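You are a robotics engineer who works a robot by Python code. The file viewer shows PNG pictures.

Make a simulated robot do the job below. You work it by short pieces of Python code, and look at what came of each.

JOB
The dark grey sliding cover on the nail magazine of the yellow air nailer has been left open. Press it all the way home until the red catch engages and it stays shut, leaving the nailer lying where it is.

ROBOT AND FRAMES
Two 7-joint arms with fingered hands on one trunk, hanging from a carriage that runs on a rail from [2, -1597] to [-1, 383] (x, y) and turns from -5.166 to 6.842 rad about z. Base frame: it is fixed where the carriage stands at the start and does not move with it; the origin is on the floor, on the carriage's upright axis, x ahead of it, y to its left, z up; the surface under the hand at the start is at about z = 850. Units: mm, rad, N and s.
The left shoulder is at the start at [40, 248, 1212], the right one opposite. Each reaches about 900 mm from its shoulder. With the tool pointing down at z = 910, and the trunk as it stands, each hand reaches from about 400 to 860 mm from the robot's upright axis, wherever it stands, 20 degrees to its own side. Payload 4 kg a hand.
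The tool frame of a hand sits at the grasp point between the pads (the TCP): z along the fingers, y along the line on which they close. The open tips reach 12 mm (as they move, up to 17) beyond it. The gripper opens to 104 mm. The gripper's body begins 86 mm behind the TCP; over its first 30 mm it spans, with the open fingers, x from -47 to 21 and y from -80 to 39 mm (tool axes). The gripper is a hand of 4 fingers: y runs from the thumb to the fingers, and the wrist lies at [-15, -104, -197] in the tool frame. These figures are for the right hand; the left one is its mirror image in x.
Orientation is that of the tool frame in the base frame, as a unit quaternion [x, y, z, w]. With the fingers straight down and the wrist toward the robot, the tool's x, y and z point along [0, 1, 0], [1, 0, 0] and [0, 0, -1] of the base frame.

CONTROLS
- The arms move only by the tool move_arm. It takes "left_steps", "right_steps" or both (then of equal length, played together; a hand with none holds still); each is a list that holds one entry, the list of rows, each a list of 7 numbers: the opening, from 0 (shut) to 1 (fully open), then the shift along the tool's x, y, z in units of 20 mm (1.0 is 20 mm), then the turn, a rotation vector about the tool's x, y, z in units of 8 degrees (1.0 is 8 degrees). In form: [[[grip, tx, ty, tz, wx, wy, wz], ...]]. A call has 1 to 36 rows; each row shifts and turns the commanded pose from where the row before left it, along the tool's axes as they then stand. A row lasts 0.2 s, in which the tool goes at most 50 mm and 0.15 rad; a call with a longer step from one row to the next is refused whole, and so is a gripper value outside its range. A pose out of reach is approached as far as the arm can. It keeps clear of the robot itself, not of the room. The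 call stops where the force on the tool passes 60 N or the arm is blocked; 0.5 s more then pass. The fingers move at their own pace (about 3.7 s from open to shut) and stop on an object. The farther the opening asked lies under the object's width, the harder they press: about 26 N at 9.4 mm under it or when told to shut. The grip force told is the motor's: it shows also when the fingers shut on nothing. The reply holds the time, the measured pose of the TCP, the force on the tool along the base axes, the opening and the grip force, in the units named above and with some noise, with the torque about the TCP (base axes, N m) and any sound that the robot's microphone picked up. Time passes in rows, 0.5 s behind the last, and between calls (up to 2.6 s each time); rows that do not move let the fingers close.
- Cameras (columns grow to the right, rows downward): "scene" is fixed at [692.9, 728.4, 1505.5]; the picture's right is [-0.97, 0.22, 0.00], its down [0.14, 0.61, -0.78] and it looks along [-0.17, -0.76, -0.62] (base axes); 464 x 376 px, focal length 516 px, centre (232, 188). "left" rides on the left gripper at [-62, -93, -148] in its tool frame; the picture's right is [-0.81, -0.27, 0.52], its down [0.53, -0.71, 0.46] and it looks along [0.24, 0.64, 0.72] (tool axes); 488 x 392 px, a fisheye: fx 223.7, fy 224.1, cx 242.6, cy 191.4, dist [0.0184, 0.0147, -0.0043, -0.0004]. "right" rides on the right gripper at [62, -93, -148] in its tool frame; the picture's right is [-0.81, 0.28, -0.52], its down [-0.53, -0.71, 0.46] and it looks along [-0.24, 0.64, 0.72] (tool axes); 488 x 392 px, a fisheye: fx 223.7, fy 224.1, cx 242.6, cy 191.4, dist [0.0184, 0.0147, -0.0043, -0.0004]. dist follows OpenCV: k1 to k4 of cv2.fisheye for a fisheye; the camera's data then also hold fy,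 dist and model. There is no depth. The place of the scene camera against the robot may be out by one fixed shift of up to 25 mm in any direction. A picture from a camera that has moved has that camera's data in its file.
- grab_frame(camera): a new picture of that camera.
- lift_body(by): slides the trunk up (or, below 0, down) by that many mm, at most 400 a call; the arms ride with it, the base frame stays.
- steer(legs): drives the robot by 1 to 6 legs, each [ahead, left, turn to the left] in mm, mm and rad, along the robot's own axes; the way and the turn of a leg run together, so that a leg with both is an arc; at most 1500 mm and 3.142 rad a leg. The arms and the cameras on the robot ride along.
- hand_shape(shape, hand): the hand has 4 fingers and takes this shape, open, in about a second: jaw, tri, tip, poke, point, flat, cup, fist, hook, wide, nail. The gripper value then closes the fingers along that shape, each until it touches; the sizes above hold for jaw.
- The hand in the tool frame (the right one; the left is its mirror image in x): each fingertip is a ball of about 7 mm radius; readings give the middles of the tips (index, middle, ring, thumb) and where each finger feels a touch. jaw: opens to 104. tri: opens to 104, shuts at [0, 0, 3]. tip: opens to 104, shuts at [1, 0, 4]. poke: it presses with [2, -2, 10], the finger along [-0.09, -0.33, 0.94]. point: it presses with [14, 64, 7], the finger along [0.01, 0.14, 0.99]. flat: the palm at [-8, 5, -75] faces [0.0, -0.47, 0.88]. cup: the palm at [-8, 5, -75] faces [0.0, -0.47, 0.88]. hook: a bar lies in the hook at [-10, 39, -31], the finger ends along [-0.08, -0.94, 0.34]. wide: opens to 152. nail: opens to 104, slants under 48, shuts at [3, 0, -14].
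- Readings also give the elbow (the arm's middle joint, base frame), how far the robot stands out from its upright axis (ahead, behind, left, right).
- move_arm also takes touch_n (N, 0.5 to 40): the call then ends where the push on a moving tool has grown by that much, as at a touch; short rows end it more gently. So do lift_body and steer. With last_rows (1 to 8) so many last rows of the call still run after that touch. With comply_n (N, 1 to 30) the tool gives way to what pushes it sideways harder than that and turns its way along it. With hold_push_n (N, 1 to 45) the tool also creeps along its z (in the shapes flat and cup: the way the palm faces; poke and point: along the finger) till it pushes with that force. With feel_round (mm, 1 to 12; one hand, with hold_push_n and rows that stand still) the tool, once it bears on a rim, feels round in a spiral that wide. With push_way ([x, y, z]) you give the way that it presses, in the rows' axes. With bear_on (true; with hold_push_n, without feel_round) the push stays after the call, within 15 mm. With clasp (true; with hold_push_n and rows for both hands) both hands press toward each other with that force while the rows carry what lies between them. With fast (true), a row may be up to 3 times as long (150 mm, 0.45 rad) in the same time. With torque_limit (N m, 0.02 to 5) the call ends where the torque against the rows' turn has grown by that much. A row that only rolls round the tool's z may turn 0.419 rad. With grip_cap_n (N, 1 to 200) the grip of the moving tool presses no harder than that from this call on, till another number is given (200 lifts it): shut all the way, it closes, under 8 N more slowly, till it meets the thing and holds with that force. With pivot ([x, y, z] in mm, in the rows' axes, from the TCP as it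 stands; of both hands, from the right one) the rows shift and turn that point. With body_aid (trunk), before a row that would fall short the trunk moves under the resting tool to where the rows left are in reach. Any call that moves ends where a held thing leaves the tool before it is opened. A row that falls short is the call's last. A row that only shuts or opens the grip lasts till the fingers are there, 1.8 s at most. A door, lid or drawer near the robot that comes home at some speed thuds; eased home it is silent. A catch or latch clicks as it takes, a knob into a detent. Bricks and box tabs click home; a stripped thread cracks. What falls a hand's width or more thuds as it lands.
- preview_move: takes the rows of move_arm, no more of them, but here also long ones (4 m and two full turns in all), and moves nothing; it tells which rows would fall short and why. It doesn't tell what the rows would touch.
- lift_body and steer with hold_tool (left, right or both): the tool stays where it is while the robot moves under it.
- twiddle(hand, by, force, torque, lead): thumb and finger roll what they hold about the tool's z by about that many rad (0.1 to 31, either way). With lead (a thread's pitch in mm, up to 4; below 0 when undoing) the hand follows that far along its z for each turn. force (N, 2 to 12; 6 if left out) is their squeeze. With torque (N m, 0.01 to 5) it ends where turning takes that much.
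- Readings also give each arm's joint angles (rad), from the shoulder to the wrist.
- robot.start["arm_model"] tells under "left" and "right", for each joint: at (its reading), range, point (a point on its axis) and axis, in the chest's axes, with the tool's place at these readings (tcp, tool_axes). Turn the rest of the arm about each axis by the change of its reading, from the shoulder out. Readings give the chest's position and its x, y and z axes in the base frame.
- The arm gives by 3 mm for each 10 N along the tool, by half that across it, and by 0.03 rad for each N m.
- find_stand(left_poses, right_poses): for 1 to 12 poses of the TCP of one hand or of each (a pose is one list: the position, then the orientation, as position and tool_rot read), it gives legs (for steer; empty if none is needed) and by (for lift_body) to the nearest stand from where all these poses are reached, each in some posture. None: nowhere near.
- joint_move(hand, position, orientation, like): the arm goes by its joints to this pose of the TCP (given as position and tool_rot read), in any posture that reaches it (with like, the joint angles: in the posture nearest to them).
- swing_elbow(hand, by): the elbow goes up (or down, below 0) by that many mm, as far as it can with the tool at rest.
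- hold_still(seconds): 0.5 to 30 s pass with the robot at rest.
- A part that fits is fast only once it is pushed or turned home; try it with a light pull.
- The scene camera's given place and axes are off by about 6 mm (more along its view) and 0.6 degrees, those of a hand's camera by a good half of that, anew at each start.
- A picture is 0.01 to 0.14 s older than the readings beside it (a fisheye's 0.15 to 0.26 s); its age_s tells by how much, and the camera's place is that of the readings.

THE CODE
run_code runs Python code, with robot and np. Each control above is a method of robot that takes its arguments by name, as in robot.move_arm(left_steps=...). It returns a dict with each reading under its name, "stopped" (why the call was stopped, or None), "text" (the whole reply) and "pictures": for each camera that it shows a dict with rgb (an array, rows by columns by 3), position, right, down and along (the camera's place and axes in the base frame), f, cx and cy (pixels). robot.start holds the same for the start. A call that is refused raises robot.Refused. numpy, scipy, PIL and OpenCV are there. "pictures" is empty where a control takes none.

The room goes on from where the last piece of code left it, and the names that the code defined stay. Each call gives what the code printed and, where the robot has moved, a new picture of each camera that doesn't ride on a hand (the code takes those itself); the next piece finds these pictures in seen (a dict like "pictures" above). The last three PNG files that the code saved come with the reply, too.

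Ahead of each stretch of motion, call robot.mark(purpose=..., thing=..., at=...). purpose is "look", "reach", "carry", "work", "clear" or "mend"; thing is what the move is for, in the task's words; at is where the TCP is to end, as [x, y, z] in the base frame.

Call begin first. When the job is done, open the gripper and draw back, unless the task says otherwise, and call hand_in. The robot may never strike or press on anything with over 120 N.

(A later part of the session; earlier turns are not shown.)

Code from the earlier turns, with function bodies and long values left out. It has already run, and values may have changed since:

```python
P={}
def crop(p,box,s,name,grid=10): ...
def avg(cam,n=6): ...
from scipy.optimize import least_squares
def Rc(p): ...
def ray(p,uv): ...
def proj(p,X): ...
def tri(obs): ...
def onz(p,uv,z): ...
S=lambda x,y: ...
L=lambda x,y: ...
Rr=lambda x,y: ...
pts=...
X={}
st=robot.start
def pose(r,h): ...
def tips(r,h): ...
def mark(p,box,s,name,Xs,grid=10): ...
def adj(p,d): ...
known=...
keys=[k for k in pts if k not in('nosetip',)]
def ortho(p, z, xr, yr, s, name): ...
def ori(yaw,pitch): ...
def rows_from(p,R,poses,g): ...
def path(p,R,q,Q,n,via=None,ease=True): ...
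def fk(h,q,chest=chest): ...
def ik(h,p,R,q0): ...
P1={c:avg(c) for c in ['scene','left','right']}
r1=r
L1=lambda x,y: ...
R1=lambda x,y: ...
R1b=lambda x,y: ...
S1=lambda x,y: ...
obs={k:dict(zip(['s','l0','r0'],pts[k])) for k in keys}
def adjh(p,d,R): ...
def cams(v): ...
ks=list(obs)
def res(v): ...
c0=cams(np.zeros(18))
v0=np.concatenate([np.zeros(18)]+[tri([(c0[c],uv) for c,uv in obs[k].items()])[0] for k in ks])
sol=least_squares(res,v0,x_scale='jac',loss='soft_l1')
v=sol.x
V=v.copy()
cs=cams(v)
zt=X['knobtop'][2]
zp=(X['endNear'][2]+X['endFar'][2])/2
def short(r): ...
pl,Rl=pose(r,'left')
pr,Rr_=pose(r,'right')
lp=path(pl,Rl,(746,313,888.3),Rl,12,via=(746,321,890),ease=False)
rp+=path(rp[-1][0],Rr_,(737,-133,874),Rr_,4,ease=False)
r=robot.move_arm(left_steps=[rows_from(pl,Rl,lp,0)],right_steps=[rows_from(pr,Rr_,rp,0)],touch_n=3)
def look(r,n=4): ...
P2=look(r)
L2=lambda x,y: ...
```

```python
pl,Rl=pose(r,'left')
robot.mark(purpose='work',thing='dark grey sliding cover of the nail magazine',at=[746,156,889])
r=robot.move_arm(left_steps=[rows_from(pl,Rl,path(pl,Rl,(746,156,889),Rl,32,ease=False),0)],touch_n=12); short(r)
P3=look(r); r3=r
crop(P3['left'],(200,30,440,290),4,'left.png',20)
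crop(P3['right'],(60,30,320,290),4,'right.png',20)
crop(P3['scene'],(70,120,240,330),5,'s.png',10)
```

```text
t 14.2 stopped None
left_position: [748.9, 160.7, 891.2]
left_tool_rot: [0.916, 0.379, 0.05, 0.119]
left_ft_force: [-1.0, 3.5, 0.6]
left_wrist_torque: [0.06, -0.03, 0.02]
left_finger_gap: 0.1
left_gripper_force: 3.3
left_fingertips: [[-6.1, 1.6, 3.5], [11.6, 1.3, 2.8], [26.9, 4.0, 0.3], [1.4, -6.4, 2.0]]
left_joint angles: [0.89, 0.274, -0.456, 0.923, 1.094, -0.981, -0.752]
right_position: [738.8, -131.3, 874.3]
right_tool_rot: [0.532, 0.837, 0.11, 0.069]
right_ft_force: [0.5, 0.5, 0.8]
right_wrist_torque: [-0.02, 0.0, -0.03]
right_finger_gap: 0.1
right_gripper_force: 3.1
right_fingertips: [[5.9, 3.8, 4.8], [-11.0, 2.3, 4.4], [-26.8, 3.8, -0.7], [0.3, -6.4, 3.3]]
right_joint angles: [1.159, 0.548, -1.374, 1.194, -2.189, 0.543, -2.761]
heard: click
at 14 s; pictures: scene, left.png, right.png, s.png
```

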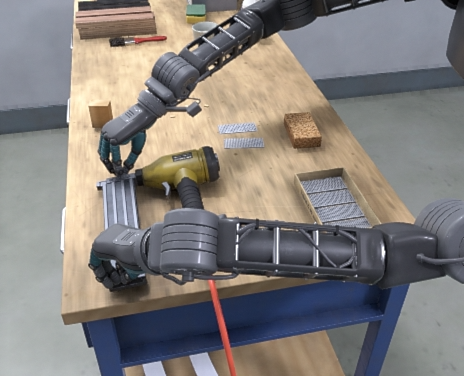

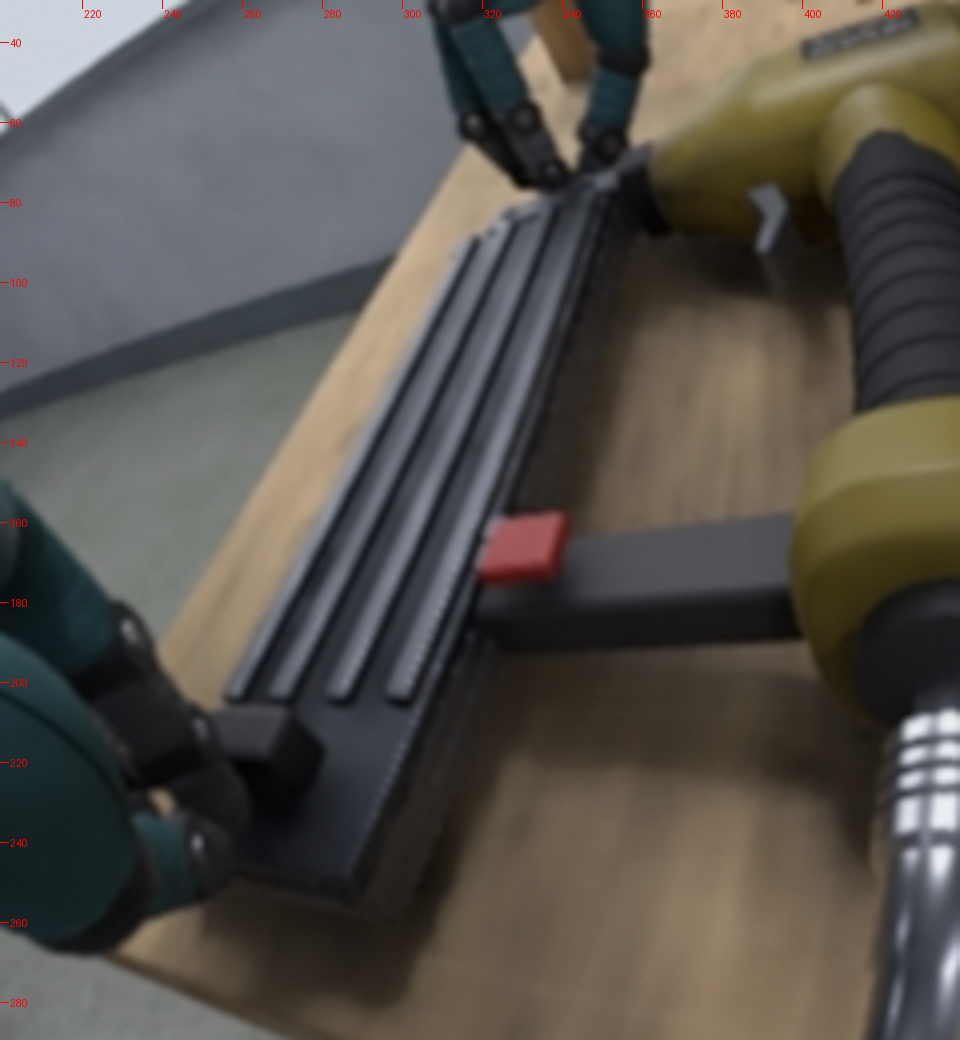

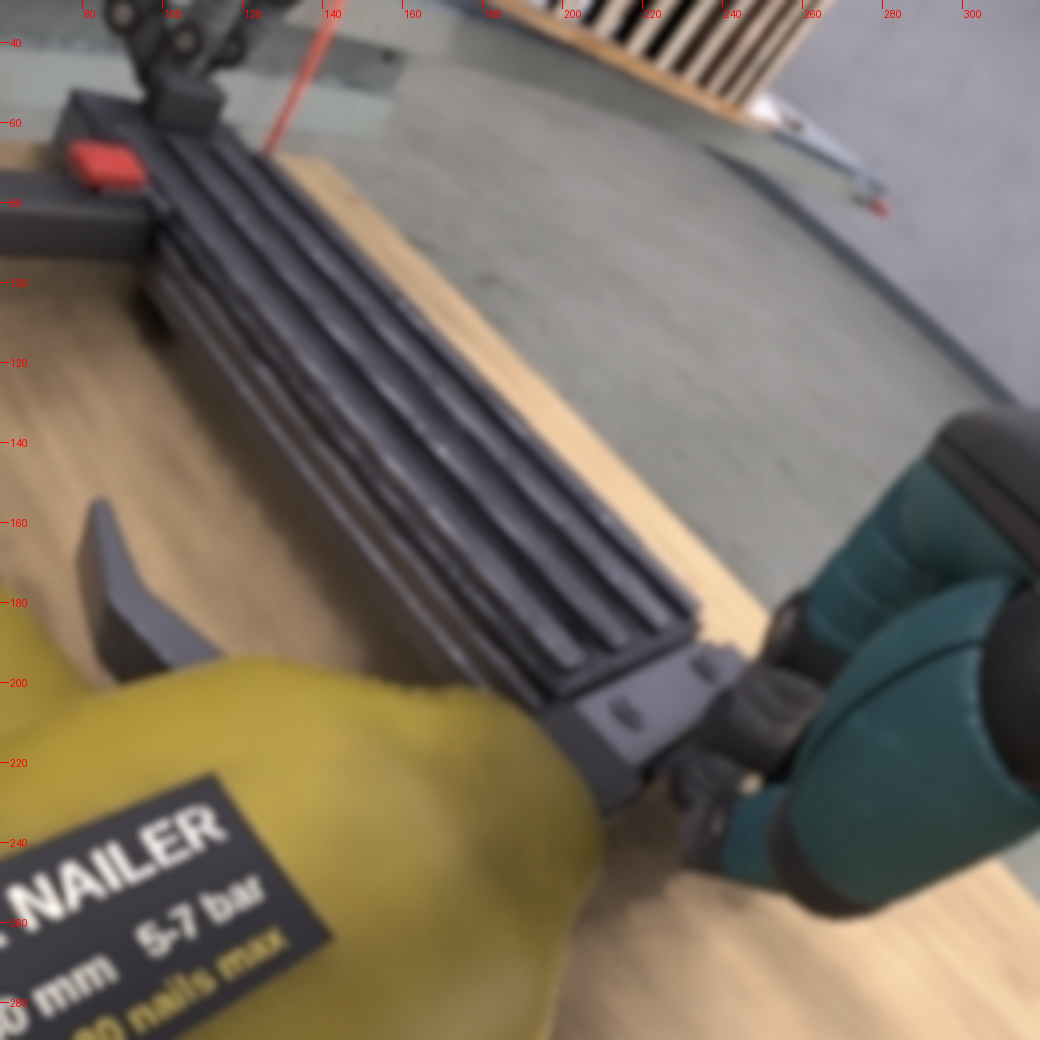

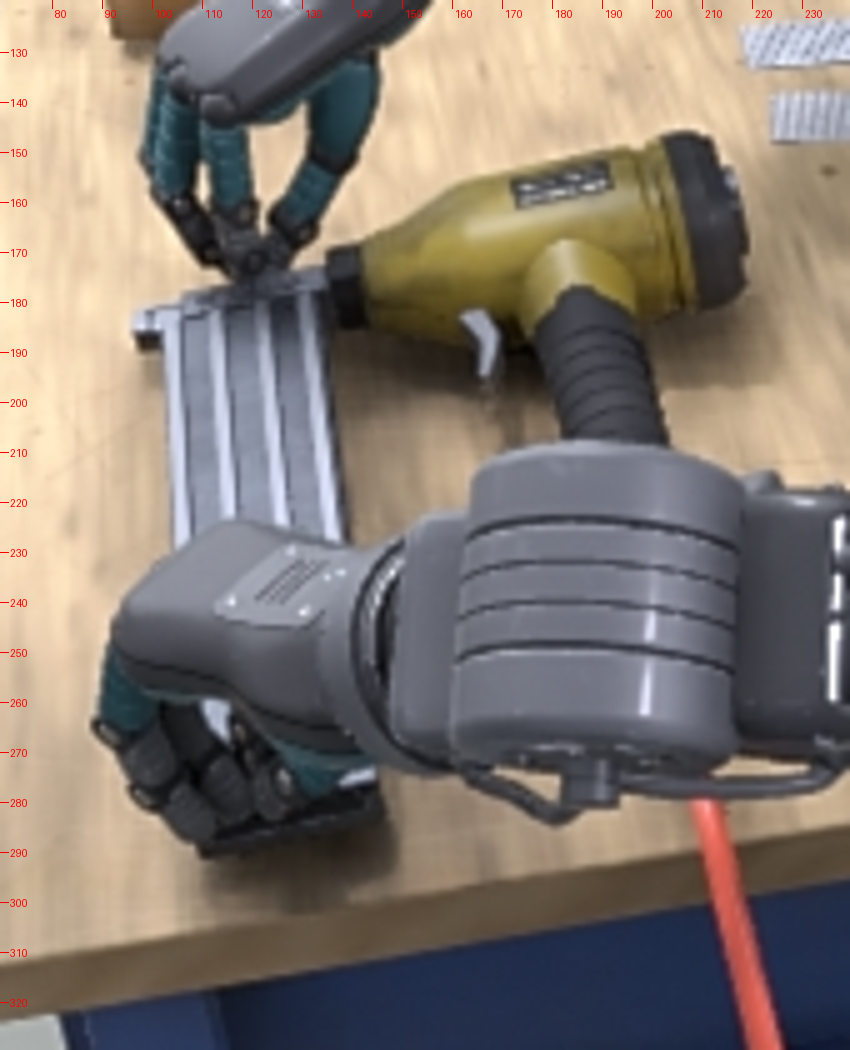

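```python
P3=look(r,10)
def gam(p,g=0.6):
    q=dict(p); q['rgb']=255*(np.array(p['rgb'])/255)**g; return q
crop(gam(P3['left']),(245,145,355,270),9,'left.png',10)
crop(gam(P3['right']),(65,40,135,100),15,'right.png',10)
crop(gam(P3['right']),(180,160,260,240),13,'s.png',10)
R3=lambda x,y:(60+x/4-.5,30+y/4-.5)
print(onz(P3['right'],R3(572,665),885),onz(cs['r1'],R1b(143,62),885))
print(onz(P3['right'],R3(625,712),884),onz(cs['r1'],R1(457,412),884))
L3=lambda x,y:(200+x/4-.5,30+y/4-.5)
print(onz(P3['left'],L3(400,692),880),onz(P2['left'],L2(697,478),879))
```

```text
[722.384 -92.115 885.   ] [718.021  53.336 885.   ]
[ 726.043 -105.209  884.   ] [ 722.569 -107.426  884.   ]
[722.894 115.741 880.   ] [720.198 267.745 879.   ]
at 14 s; pictures: left.png, right.png, s.png
```

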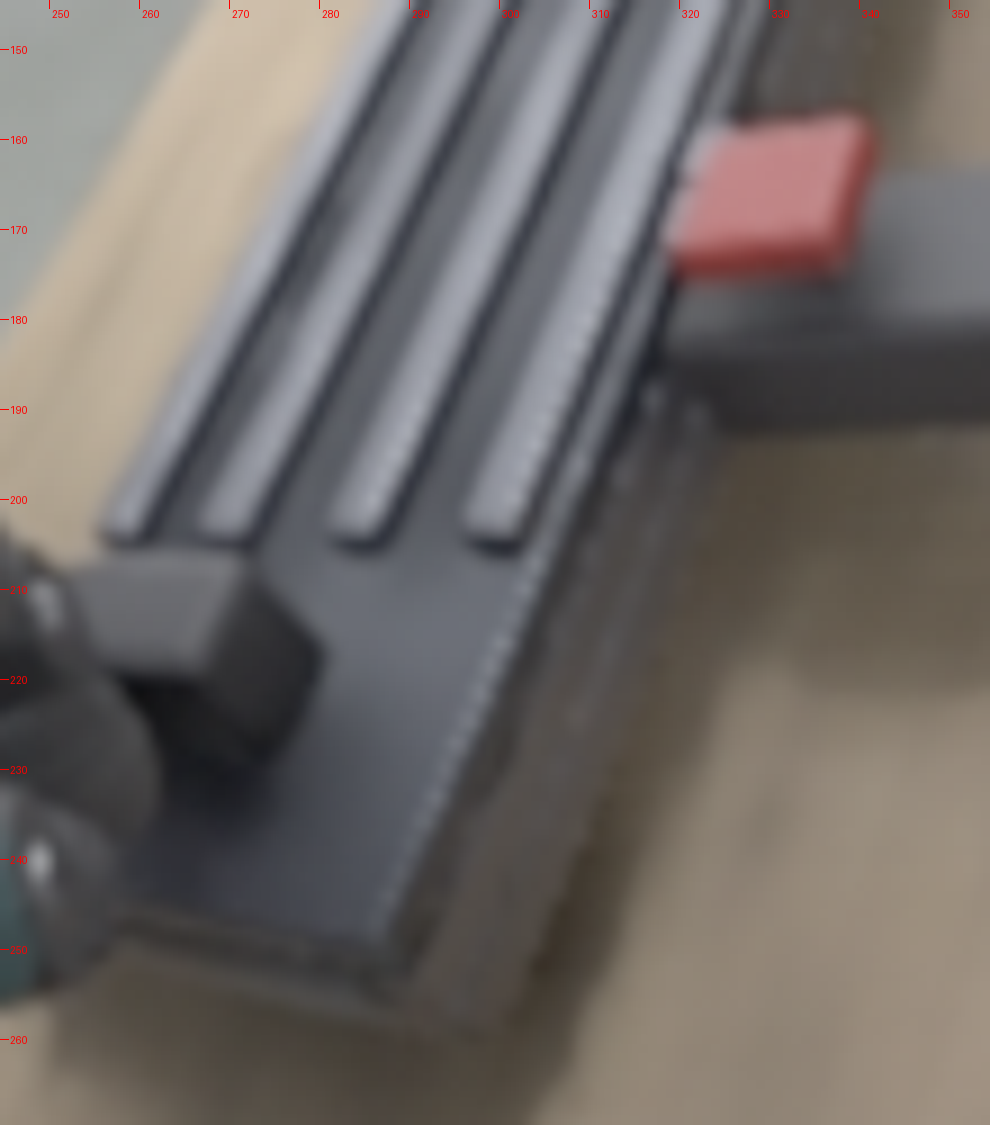

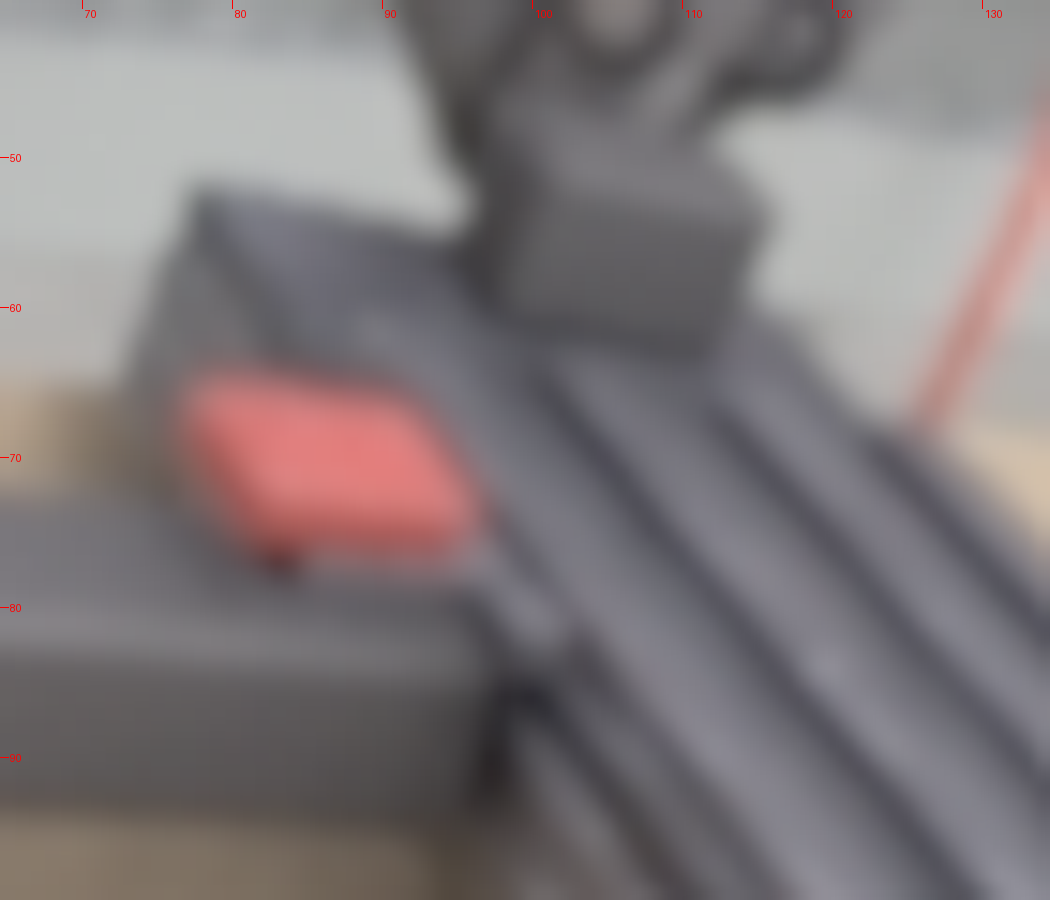

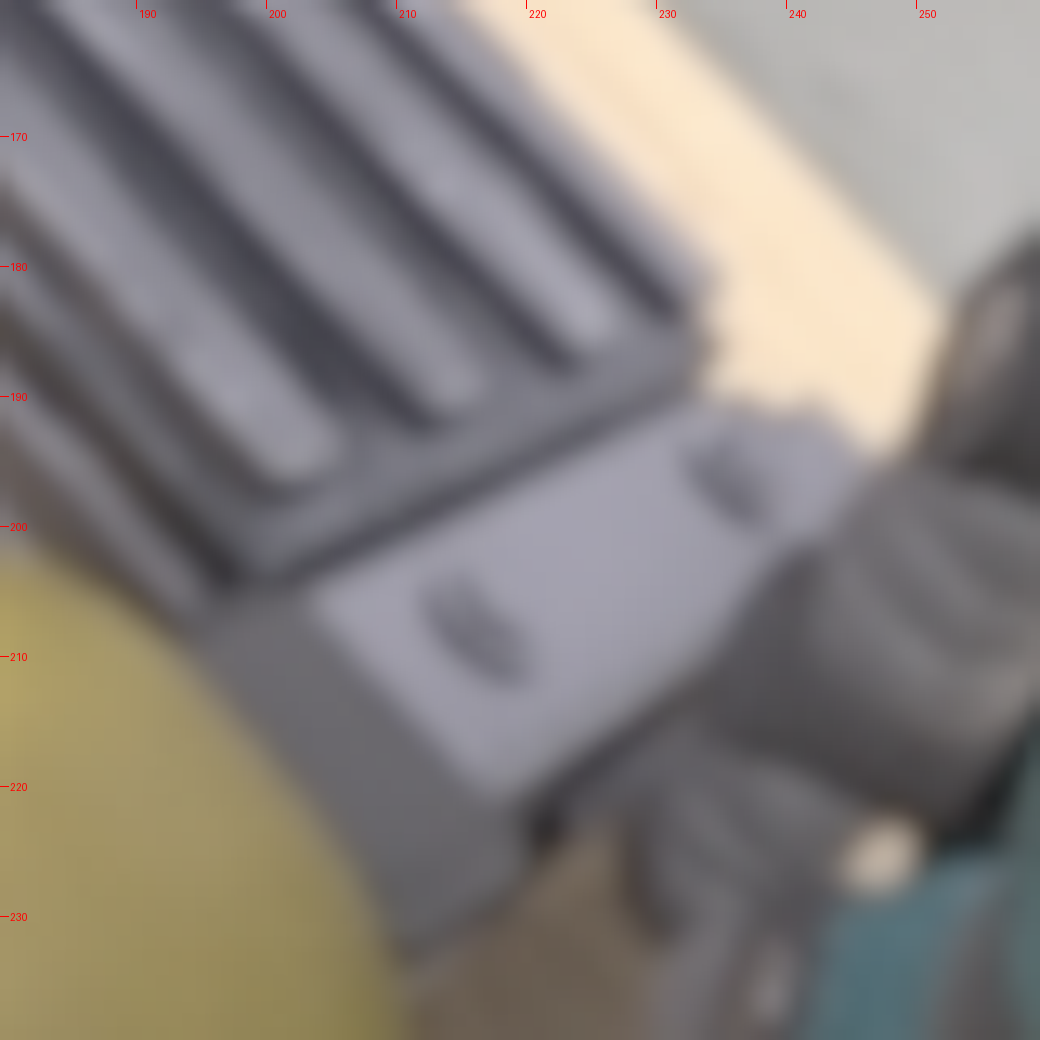

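```python
pl,Rl=pose(r,'left')
robot.mark(purpose='work',thing='dark grey sliding cover of the nail magazine',at=[748,153,890])
r=robot.move_arm(left_steps=[rows_from(pl,Rl,path(pl,Rl,pl+np.array([-1,-8,-1]),Rl,6,ease=False),0)],touch_n=12); short(r)
P4=look(r,10); r4=r
crop(gam(P4['left']),(245,145,355,270),9,'left.png',10)
crop(gam(P4['right']),(65,40,135,100),15,'right.png',10)
crop(gam(P4['right']),(180,160,260,240),13,'s.png',10)
```

```text
t 15.9 stopped None
left_position: [749.9, 154.4, 891.9]
left_tool_rot: [0.916, 0.38, 0.05, 0.119]
left_ft_force: [2.7, 8.1, 1.3]
left_wrist_torque: [0.01, -0.03, 0.0]
left_finger_gap: 0.1
left_gripper_force: 3.2
left_fingertips: [[-5.6, -1.2, 3.0], [11.6, 1.3, 2.8], [26.9, 4.0, 0.3], [2.3, -7.8, 1.8]]
left_touch: [[-8.9, 4.0, 1.9], -, -, -]
left_joint angles: [0.888, 0.267, -0.461, 0.932, 1.082, -0.974, -0.737]
right_position: [738.4, -132.9, 874.6]
right_tool_rot: [0.532, 0.836, 0.111, 0.071]
right_ft_force: [-0.6, -2.7, 0.1]
right_wrist_torque: [0.02, -0.01, -0.04]
right_finger_gap: 0.1
right_gripper_force: 3.1
right_fingertips: [[6.4, 2.9, 4.1], [-11.0, 2.3, 4.4], [-26.8, 3.8, -0.7], [0.4, -7.0, 2.4]]
right_touch: [[7.9, 4.2, -0.9], -, -, -]
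right_joint angles: [1.157, 0.552, -1.372, 1.194, -2.189, 0.543, -2.763]
at 16 s; pictures: scene, left.png, right.png, s.png
```

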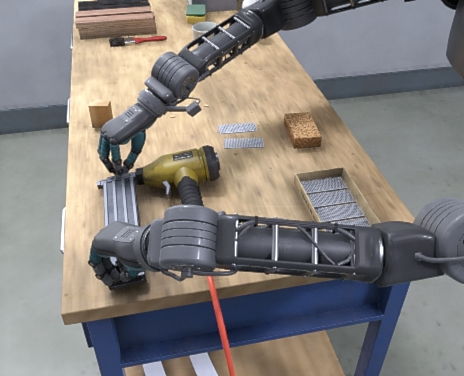

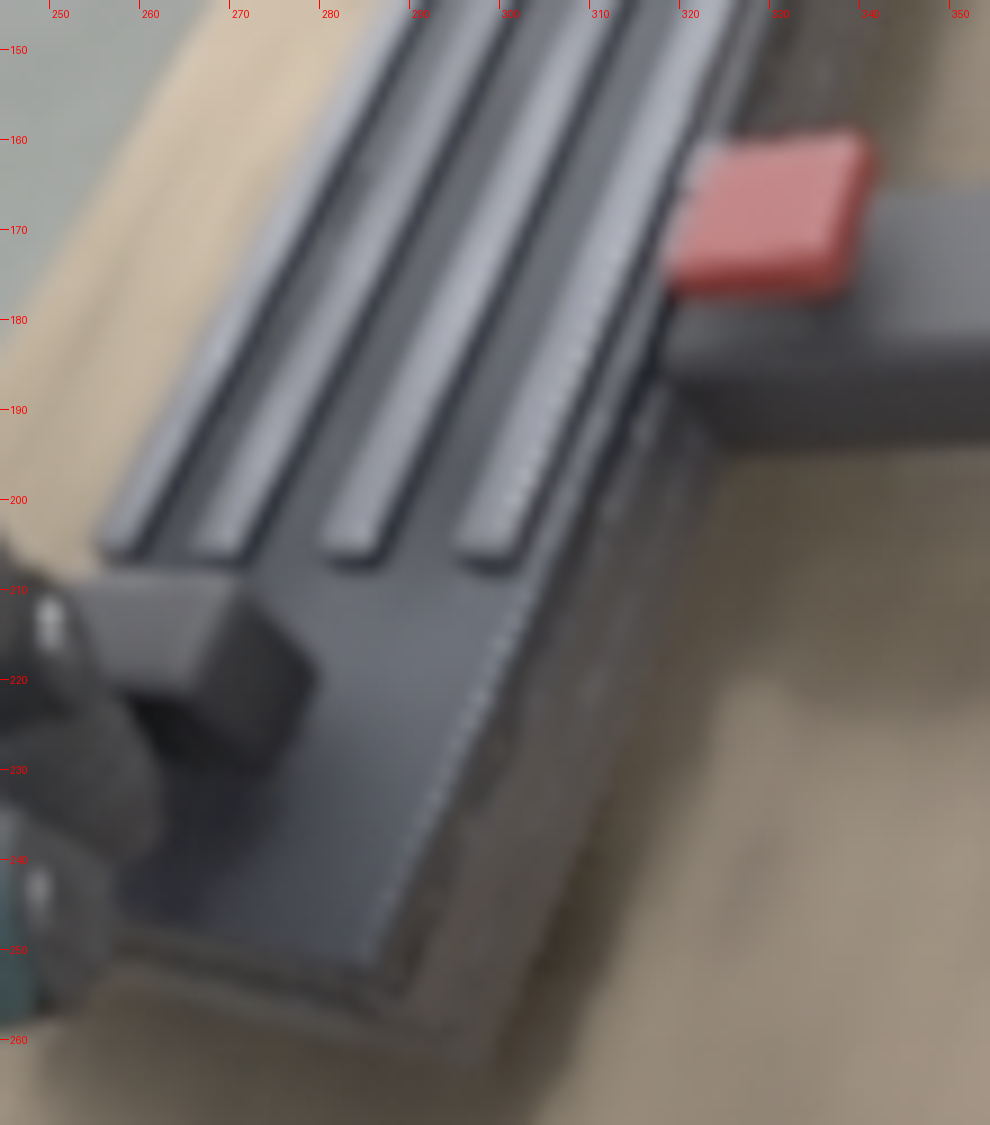

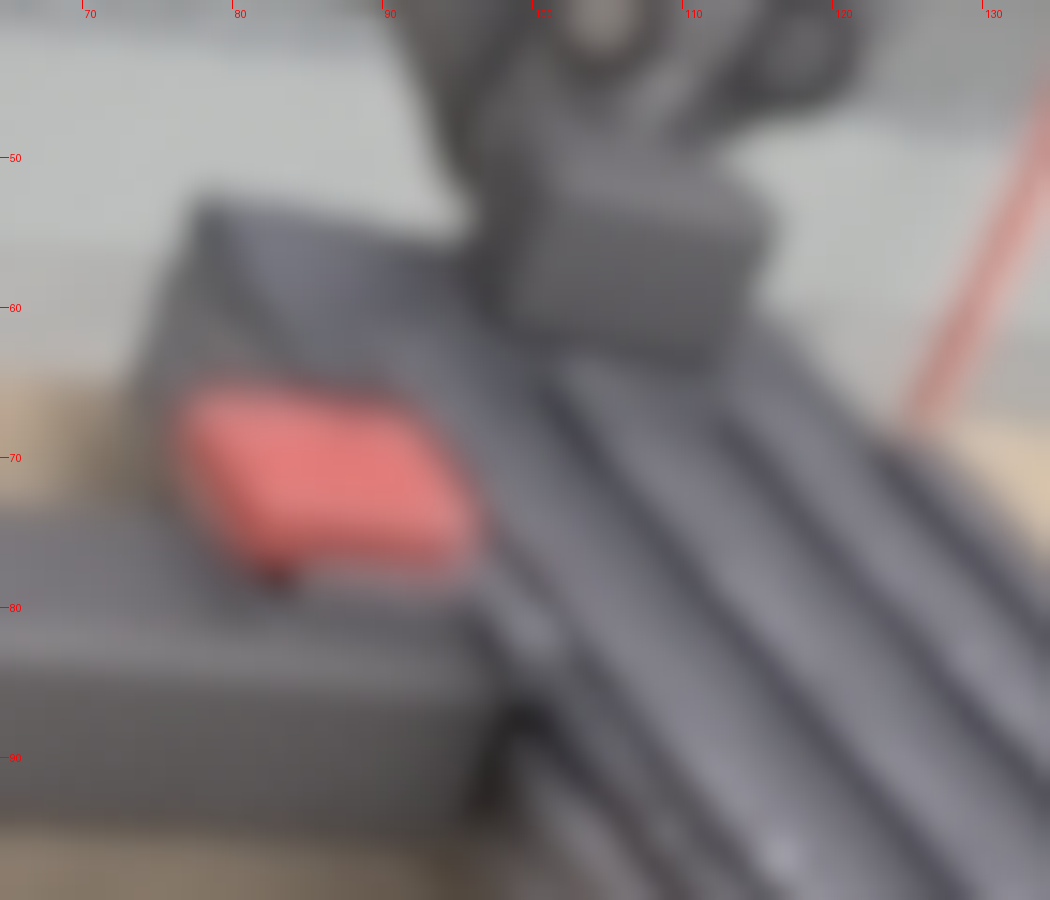

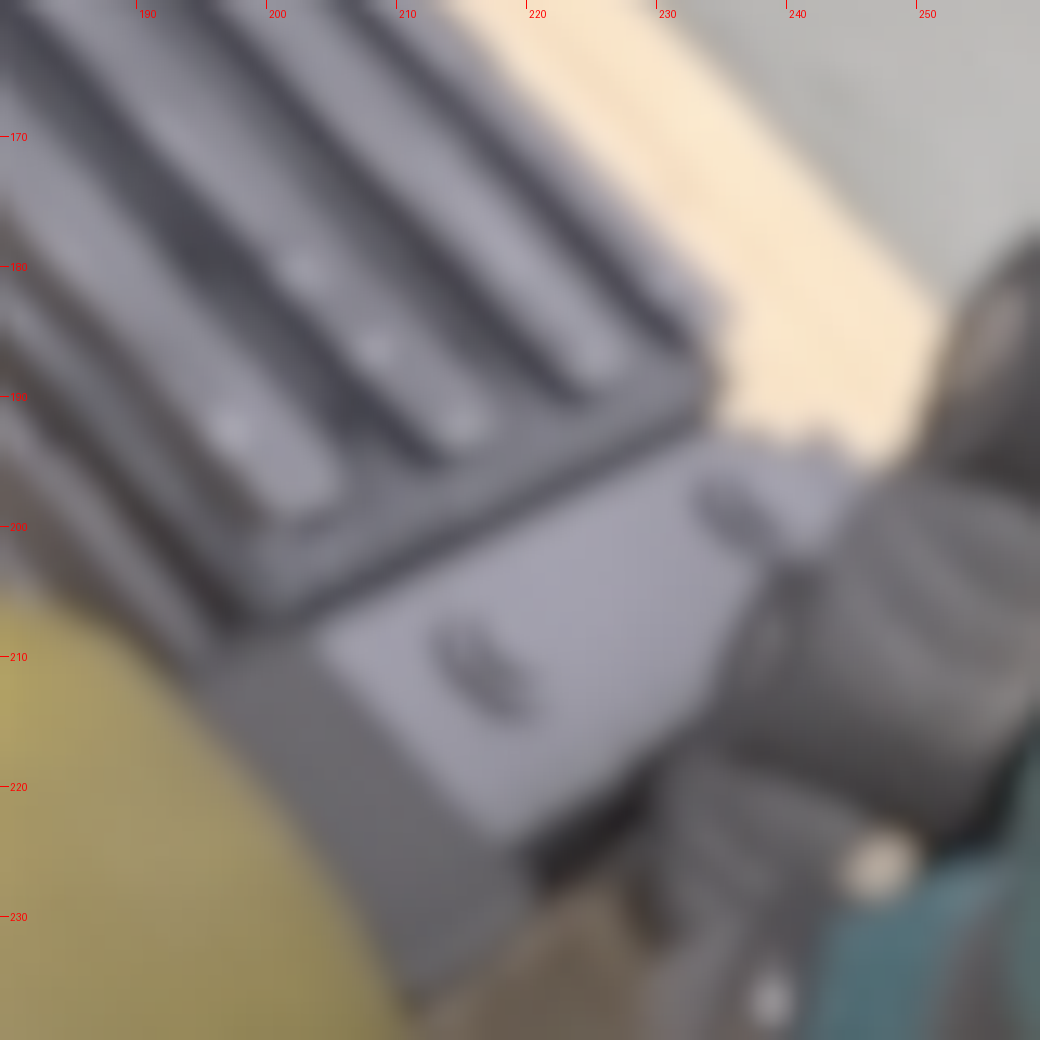

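```python
pl,Rl=pose(r,'left')
lp=path(pl,Rl,(650,290,1030),ori(-25,10),16,via=(748,215,930))
rows=rows_from(pl,Rl,lp,[0]*4+[1]*12)
print(robot.preview_move(left_steps=[rows])['text'].split('\n')[0])
robot.mark(purpose='clear',thing='dark grey sliding cover of the nail magazine',at=[650,290,1030])
r=robot.move_arm(left_steps=[rows]); short(r)
P5=look(r,10); r5=r
crop(P5['scene'],(70,120,240,330),5,'left.png',10)
crop(gam(P5['right']),(65,40,135,100),15,'right.png',10)
crop(gam(P5['right']),(180,160,260,240),13,'s.png',10)
```

```text
every row is in reach
t 19.6 stopped None
left_position: [647.8, 284.4, 1027.5]
left_tool_rot: [0.84, 0.536, 0.046, 0.075]
left_ft_force: [0.2, 0.6, -0.4]
left_wrist_torque: [-0.01, 0.01, 0.01]
left_finger_gap: 94.2
left_gripper_force: 0.1
left_fingertips: [[-6.1, 59.2, 1.1], [11.1, 59.1, 4.5], [27.9, 60.4, -0.3], [0.5, -58.9, 0.8]]
left_joint angles: [0.719, 0.686, -0.328, 1.665, 0.942, -1.299, -0.056]
right_position: [738.1, -133.3, 874.6]
right_tool_rot: [0.532, 0.836, 0.111, 0.071]
right_ft_force: [0.5, -2.6, -0.2]
right_wrist_torque: [0.02, 0.0, -0.01]
right_finger_gap: 0.1
right_gripper_force: 2.9
right_fingertips: [[6.4, 2.9, 4.1], [-11.0, 2.3, 4.4], [-26.8, 3.8, -0.7], [-1.2, -7.1, 4.0]]
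right_joint angles: [1.159, 0.55, -1.372, 1.194, -2.189, 0.543, -2.761]
at 22 s; pictures: scene, left.png, right.png, s.png
```

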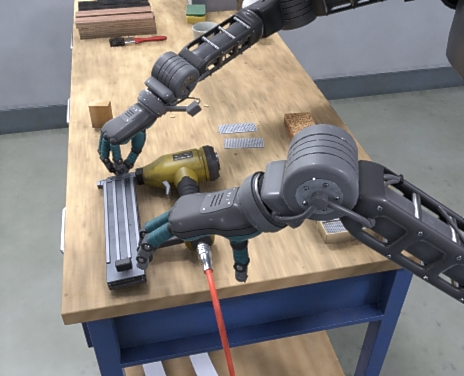

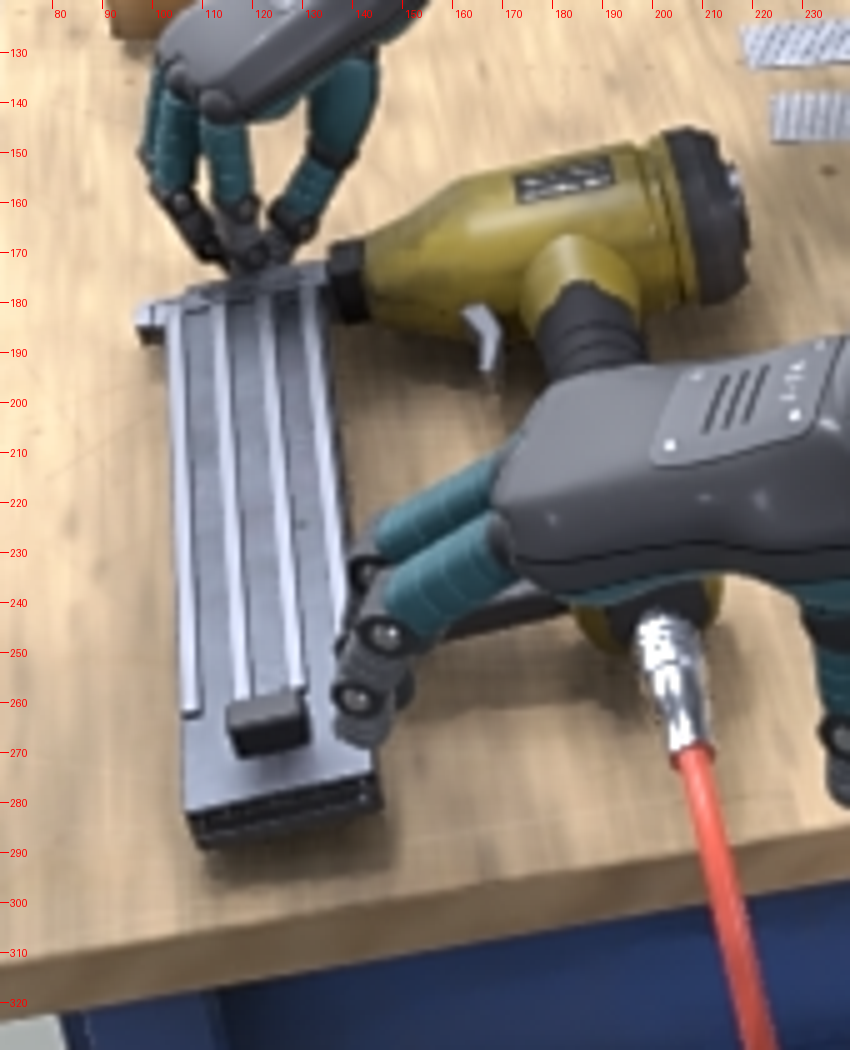

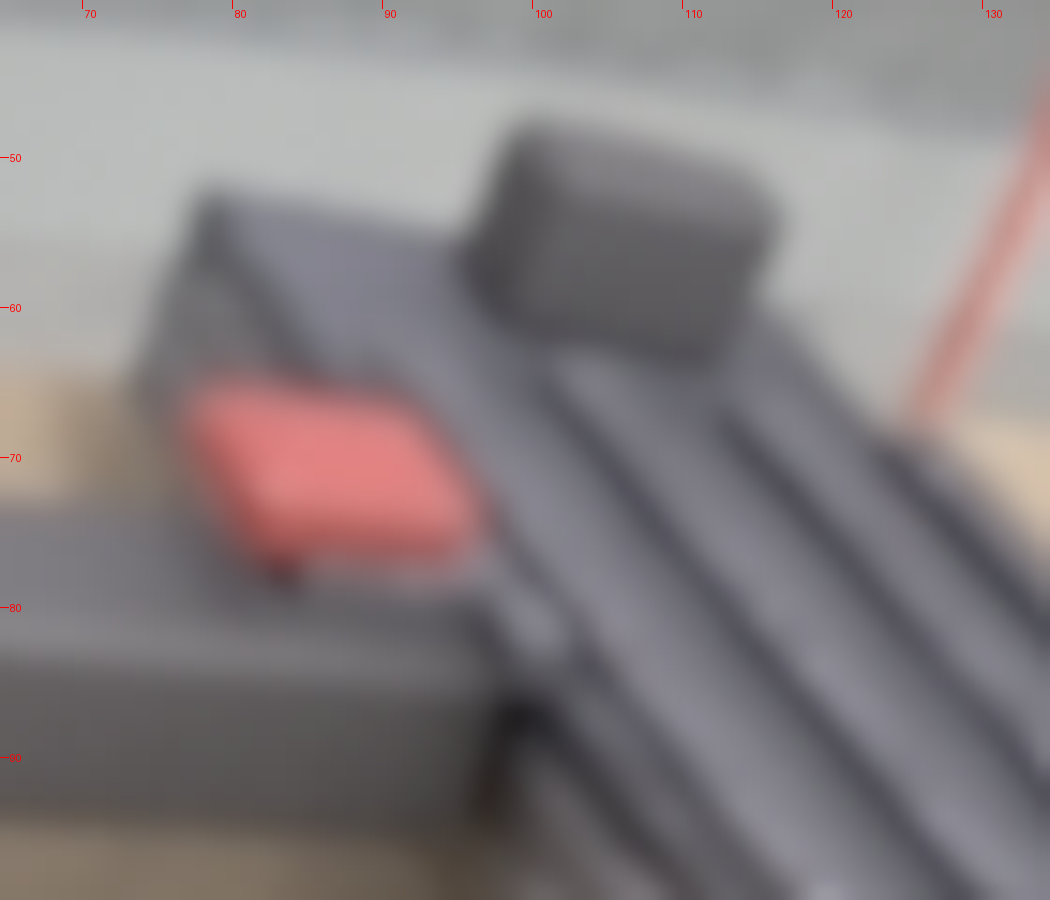

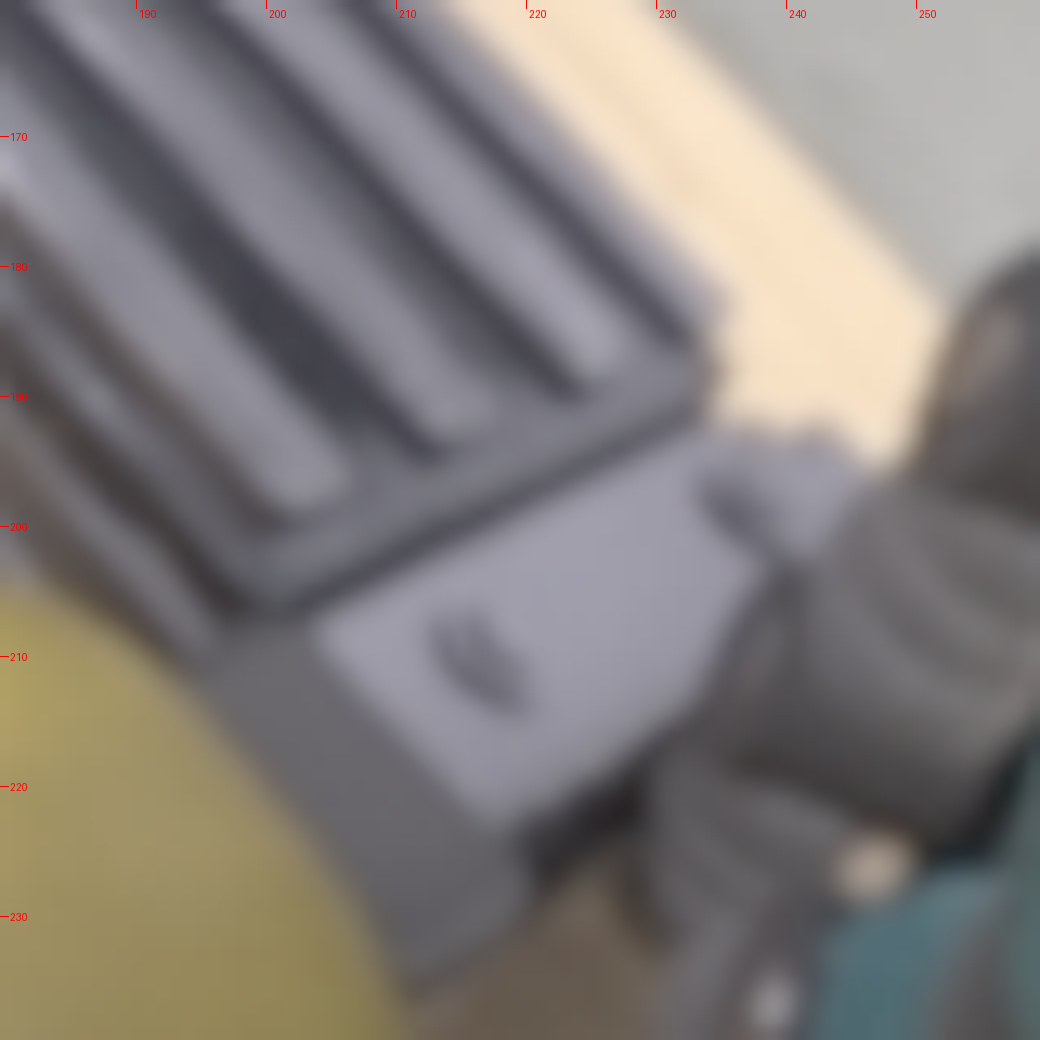

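```python
pr,Rr_=pose(r,'right')
rows=rows_from(pr,Rr_,path(pr,Rr_,(690,-190,1050),ori(15,10),16,via=(739,-185,915)),[0]*4+[1]*12)
print(robot.preview_move(right_steps=[rows])['text'].split('\n')[0])
robot.mark(purpose='clear',thing='yellow air nailer',at=[690,-190,1050])
r=robot.move_arm(right_steps=[rows]); short(r)
P6=look(r,6)
crop(P6['scene'],(60,130,260,376),5,'s.png',10)
crop(gam(P6['left'],.8),(230,40,470,260),4,'left.png',20)
crop(gam(P6['right'],.8),(40,80,280,320),4,'right.png',20)
```

```text
every row is in reach
t 27.8 stopped None
left_position: [648.0, 284.6, 1027.5]
left_tool_rot: [0.84, 0.536, 0.046, 0.075]
left_ft_force: [0.2, -0.7, -0.1]
left_wrist_torque: [0.01, 0.0, 0.03]
left_finger_gap: 94.2
left_gripper_force: 0.1
left_fingertips: [[-6.1, 59.2, 1.1], [11.1, 59.1, 4.5], [27.9, 60.4, -0.3], [0.5, -58.9, 0.8]]
left_joint angles: [0.719, 0.684, -0.328, 1.663, 0.942, -1.3, -0.058]
right_position: [690.6, -191.0, 1049.9]
right_tool_rot: [0.605, 0.791, 0.071, 0.053]
right_ft_force: [0.8, 0.0, -0.4]
right_wrist_torque: [0.02, 0.01, 0.0]
right_finger_gap: 103.9
right_gripper_force: 0.1
right_fingertips: [[6.0, 58.2, 2.9], [-11.3, 58.9, 4.1], [-28.8, 59.1, 0.1], [0.4, -58.9, 2.3]]
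right_joint angles: [1.388, 0.785, -1.281, 1.569, -2.119, 1.011, -2.56]
at 29 s; pictures: scene, s.png, left.png, right.png
```

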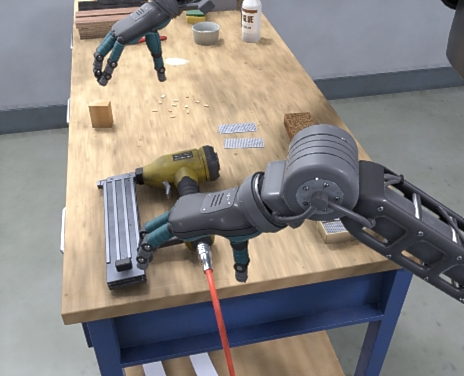

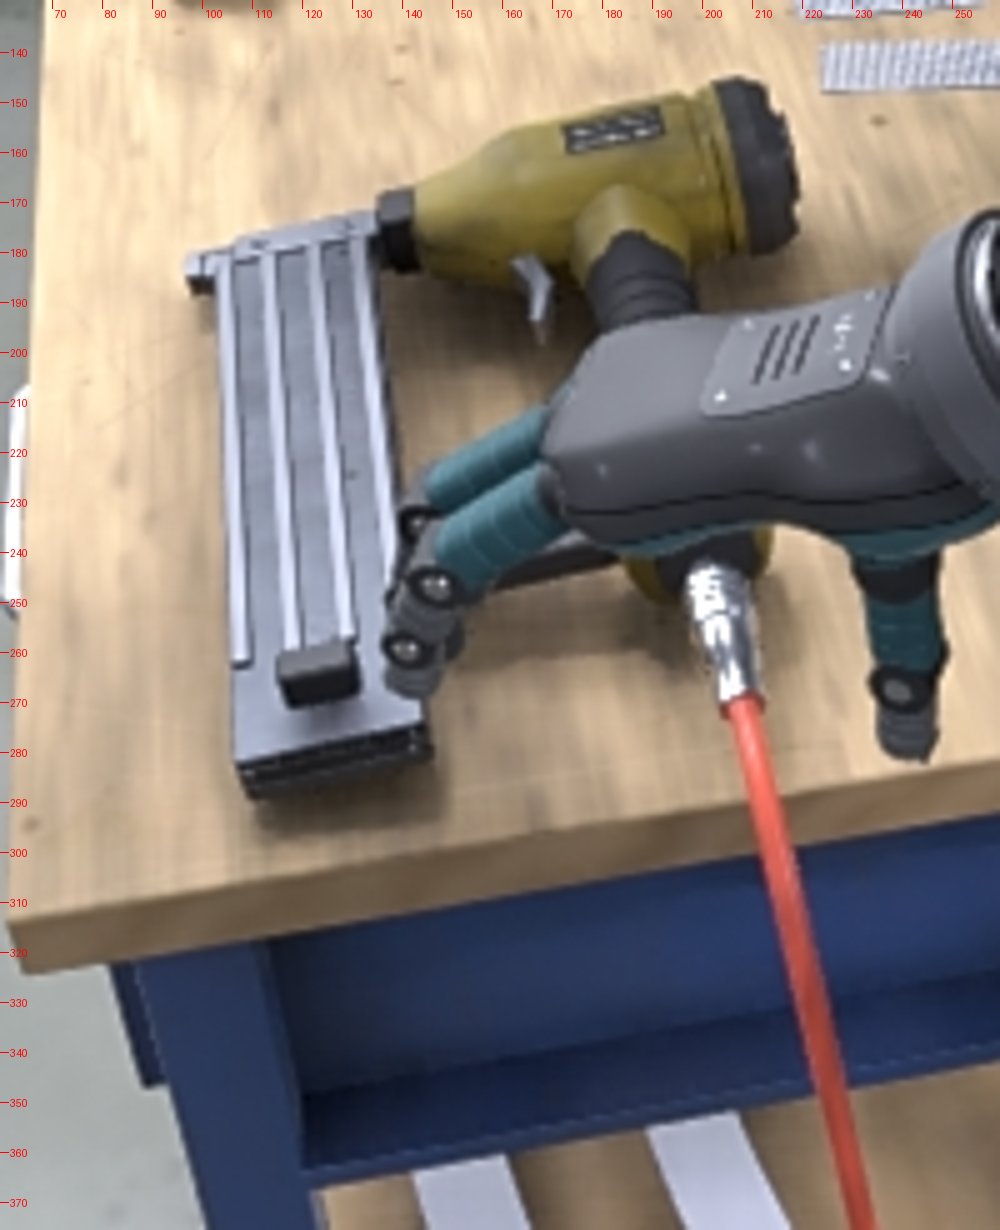

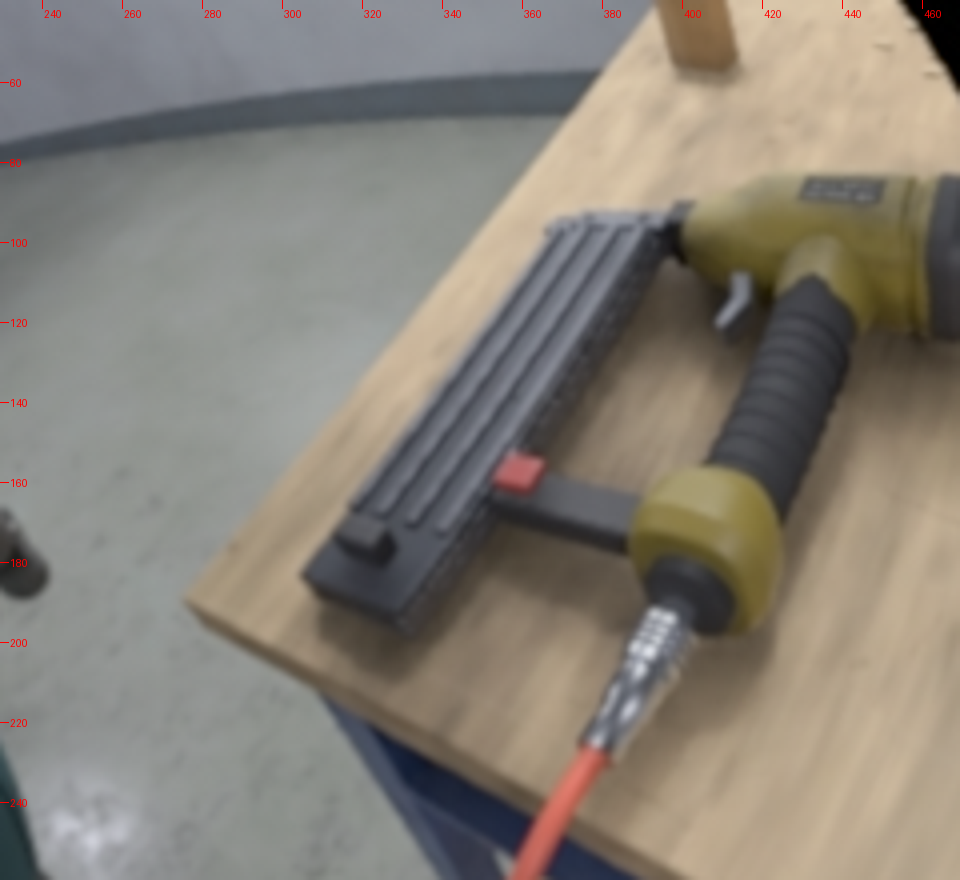

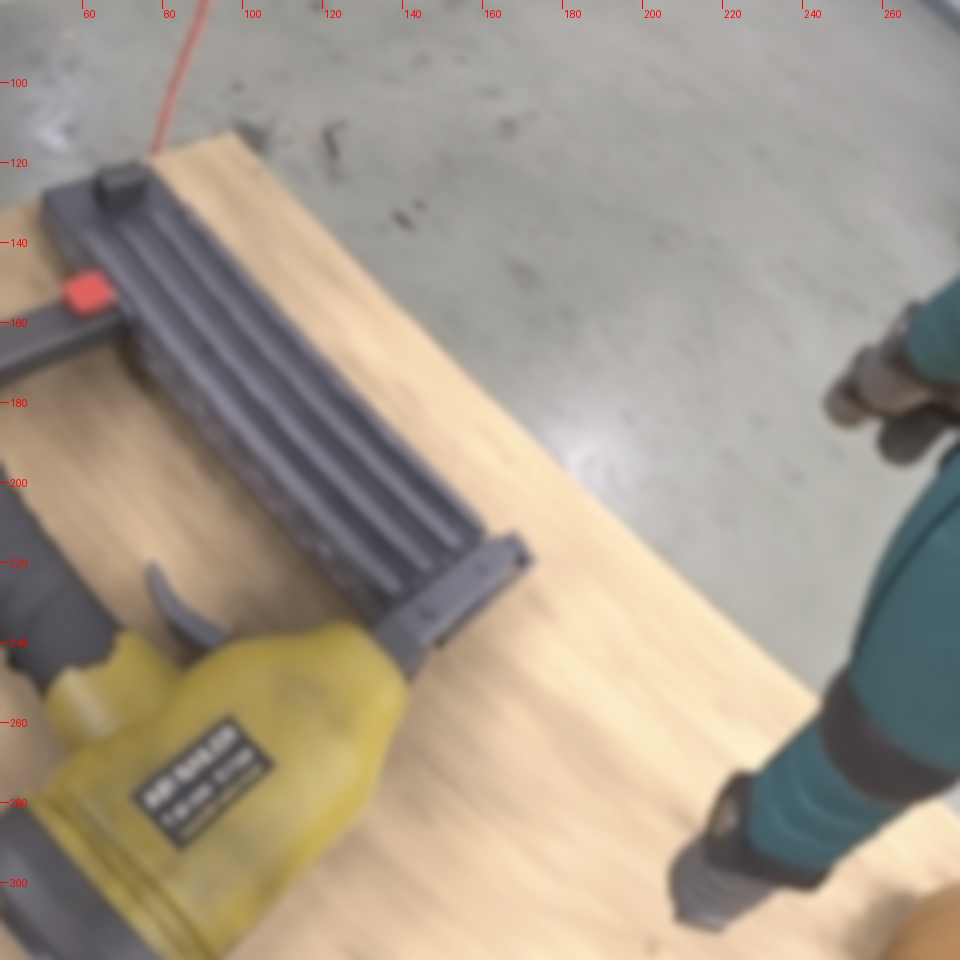

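Request:
hand_in()

```text
Handed in.
```

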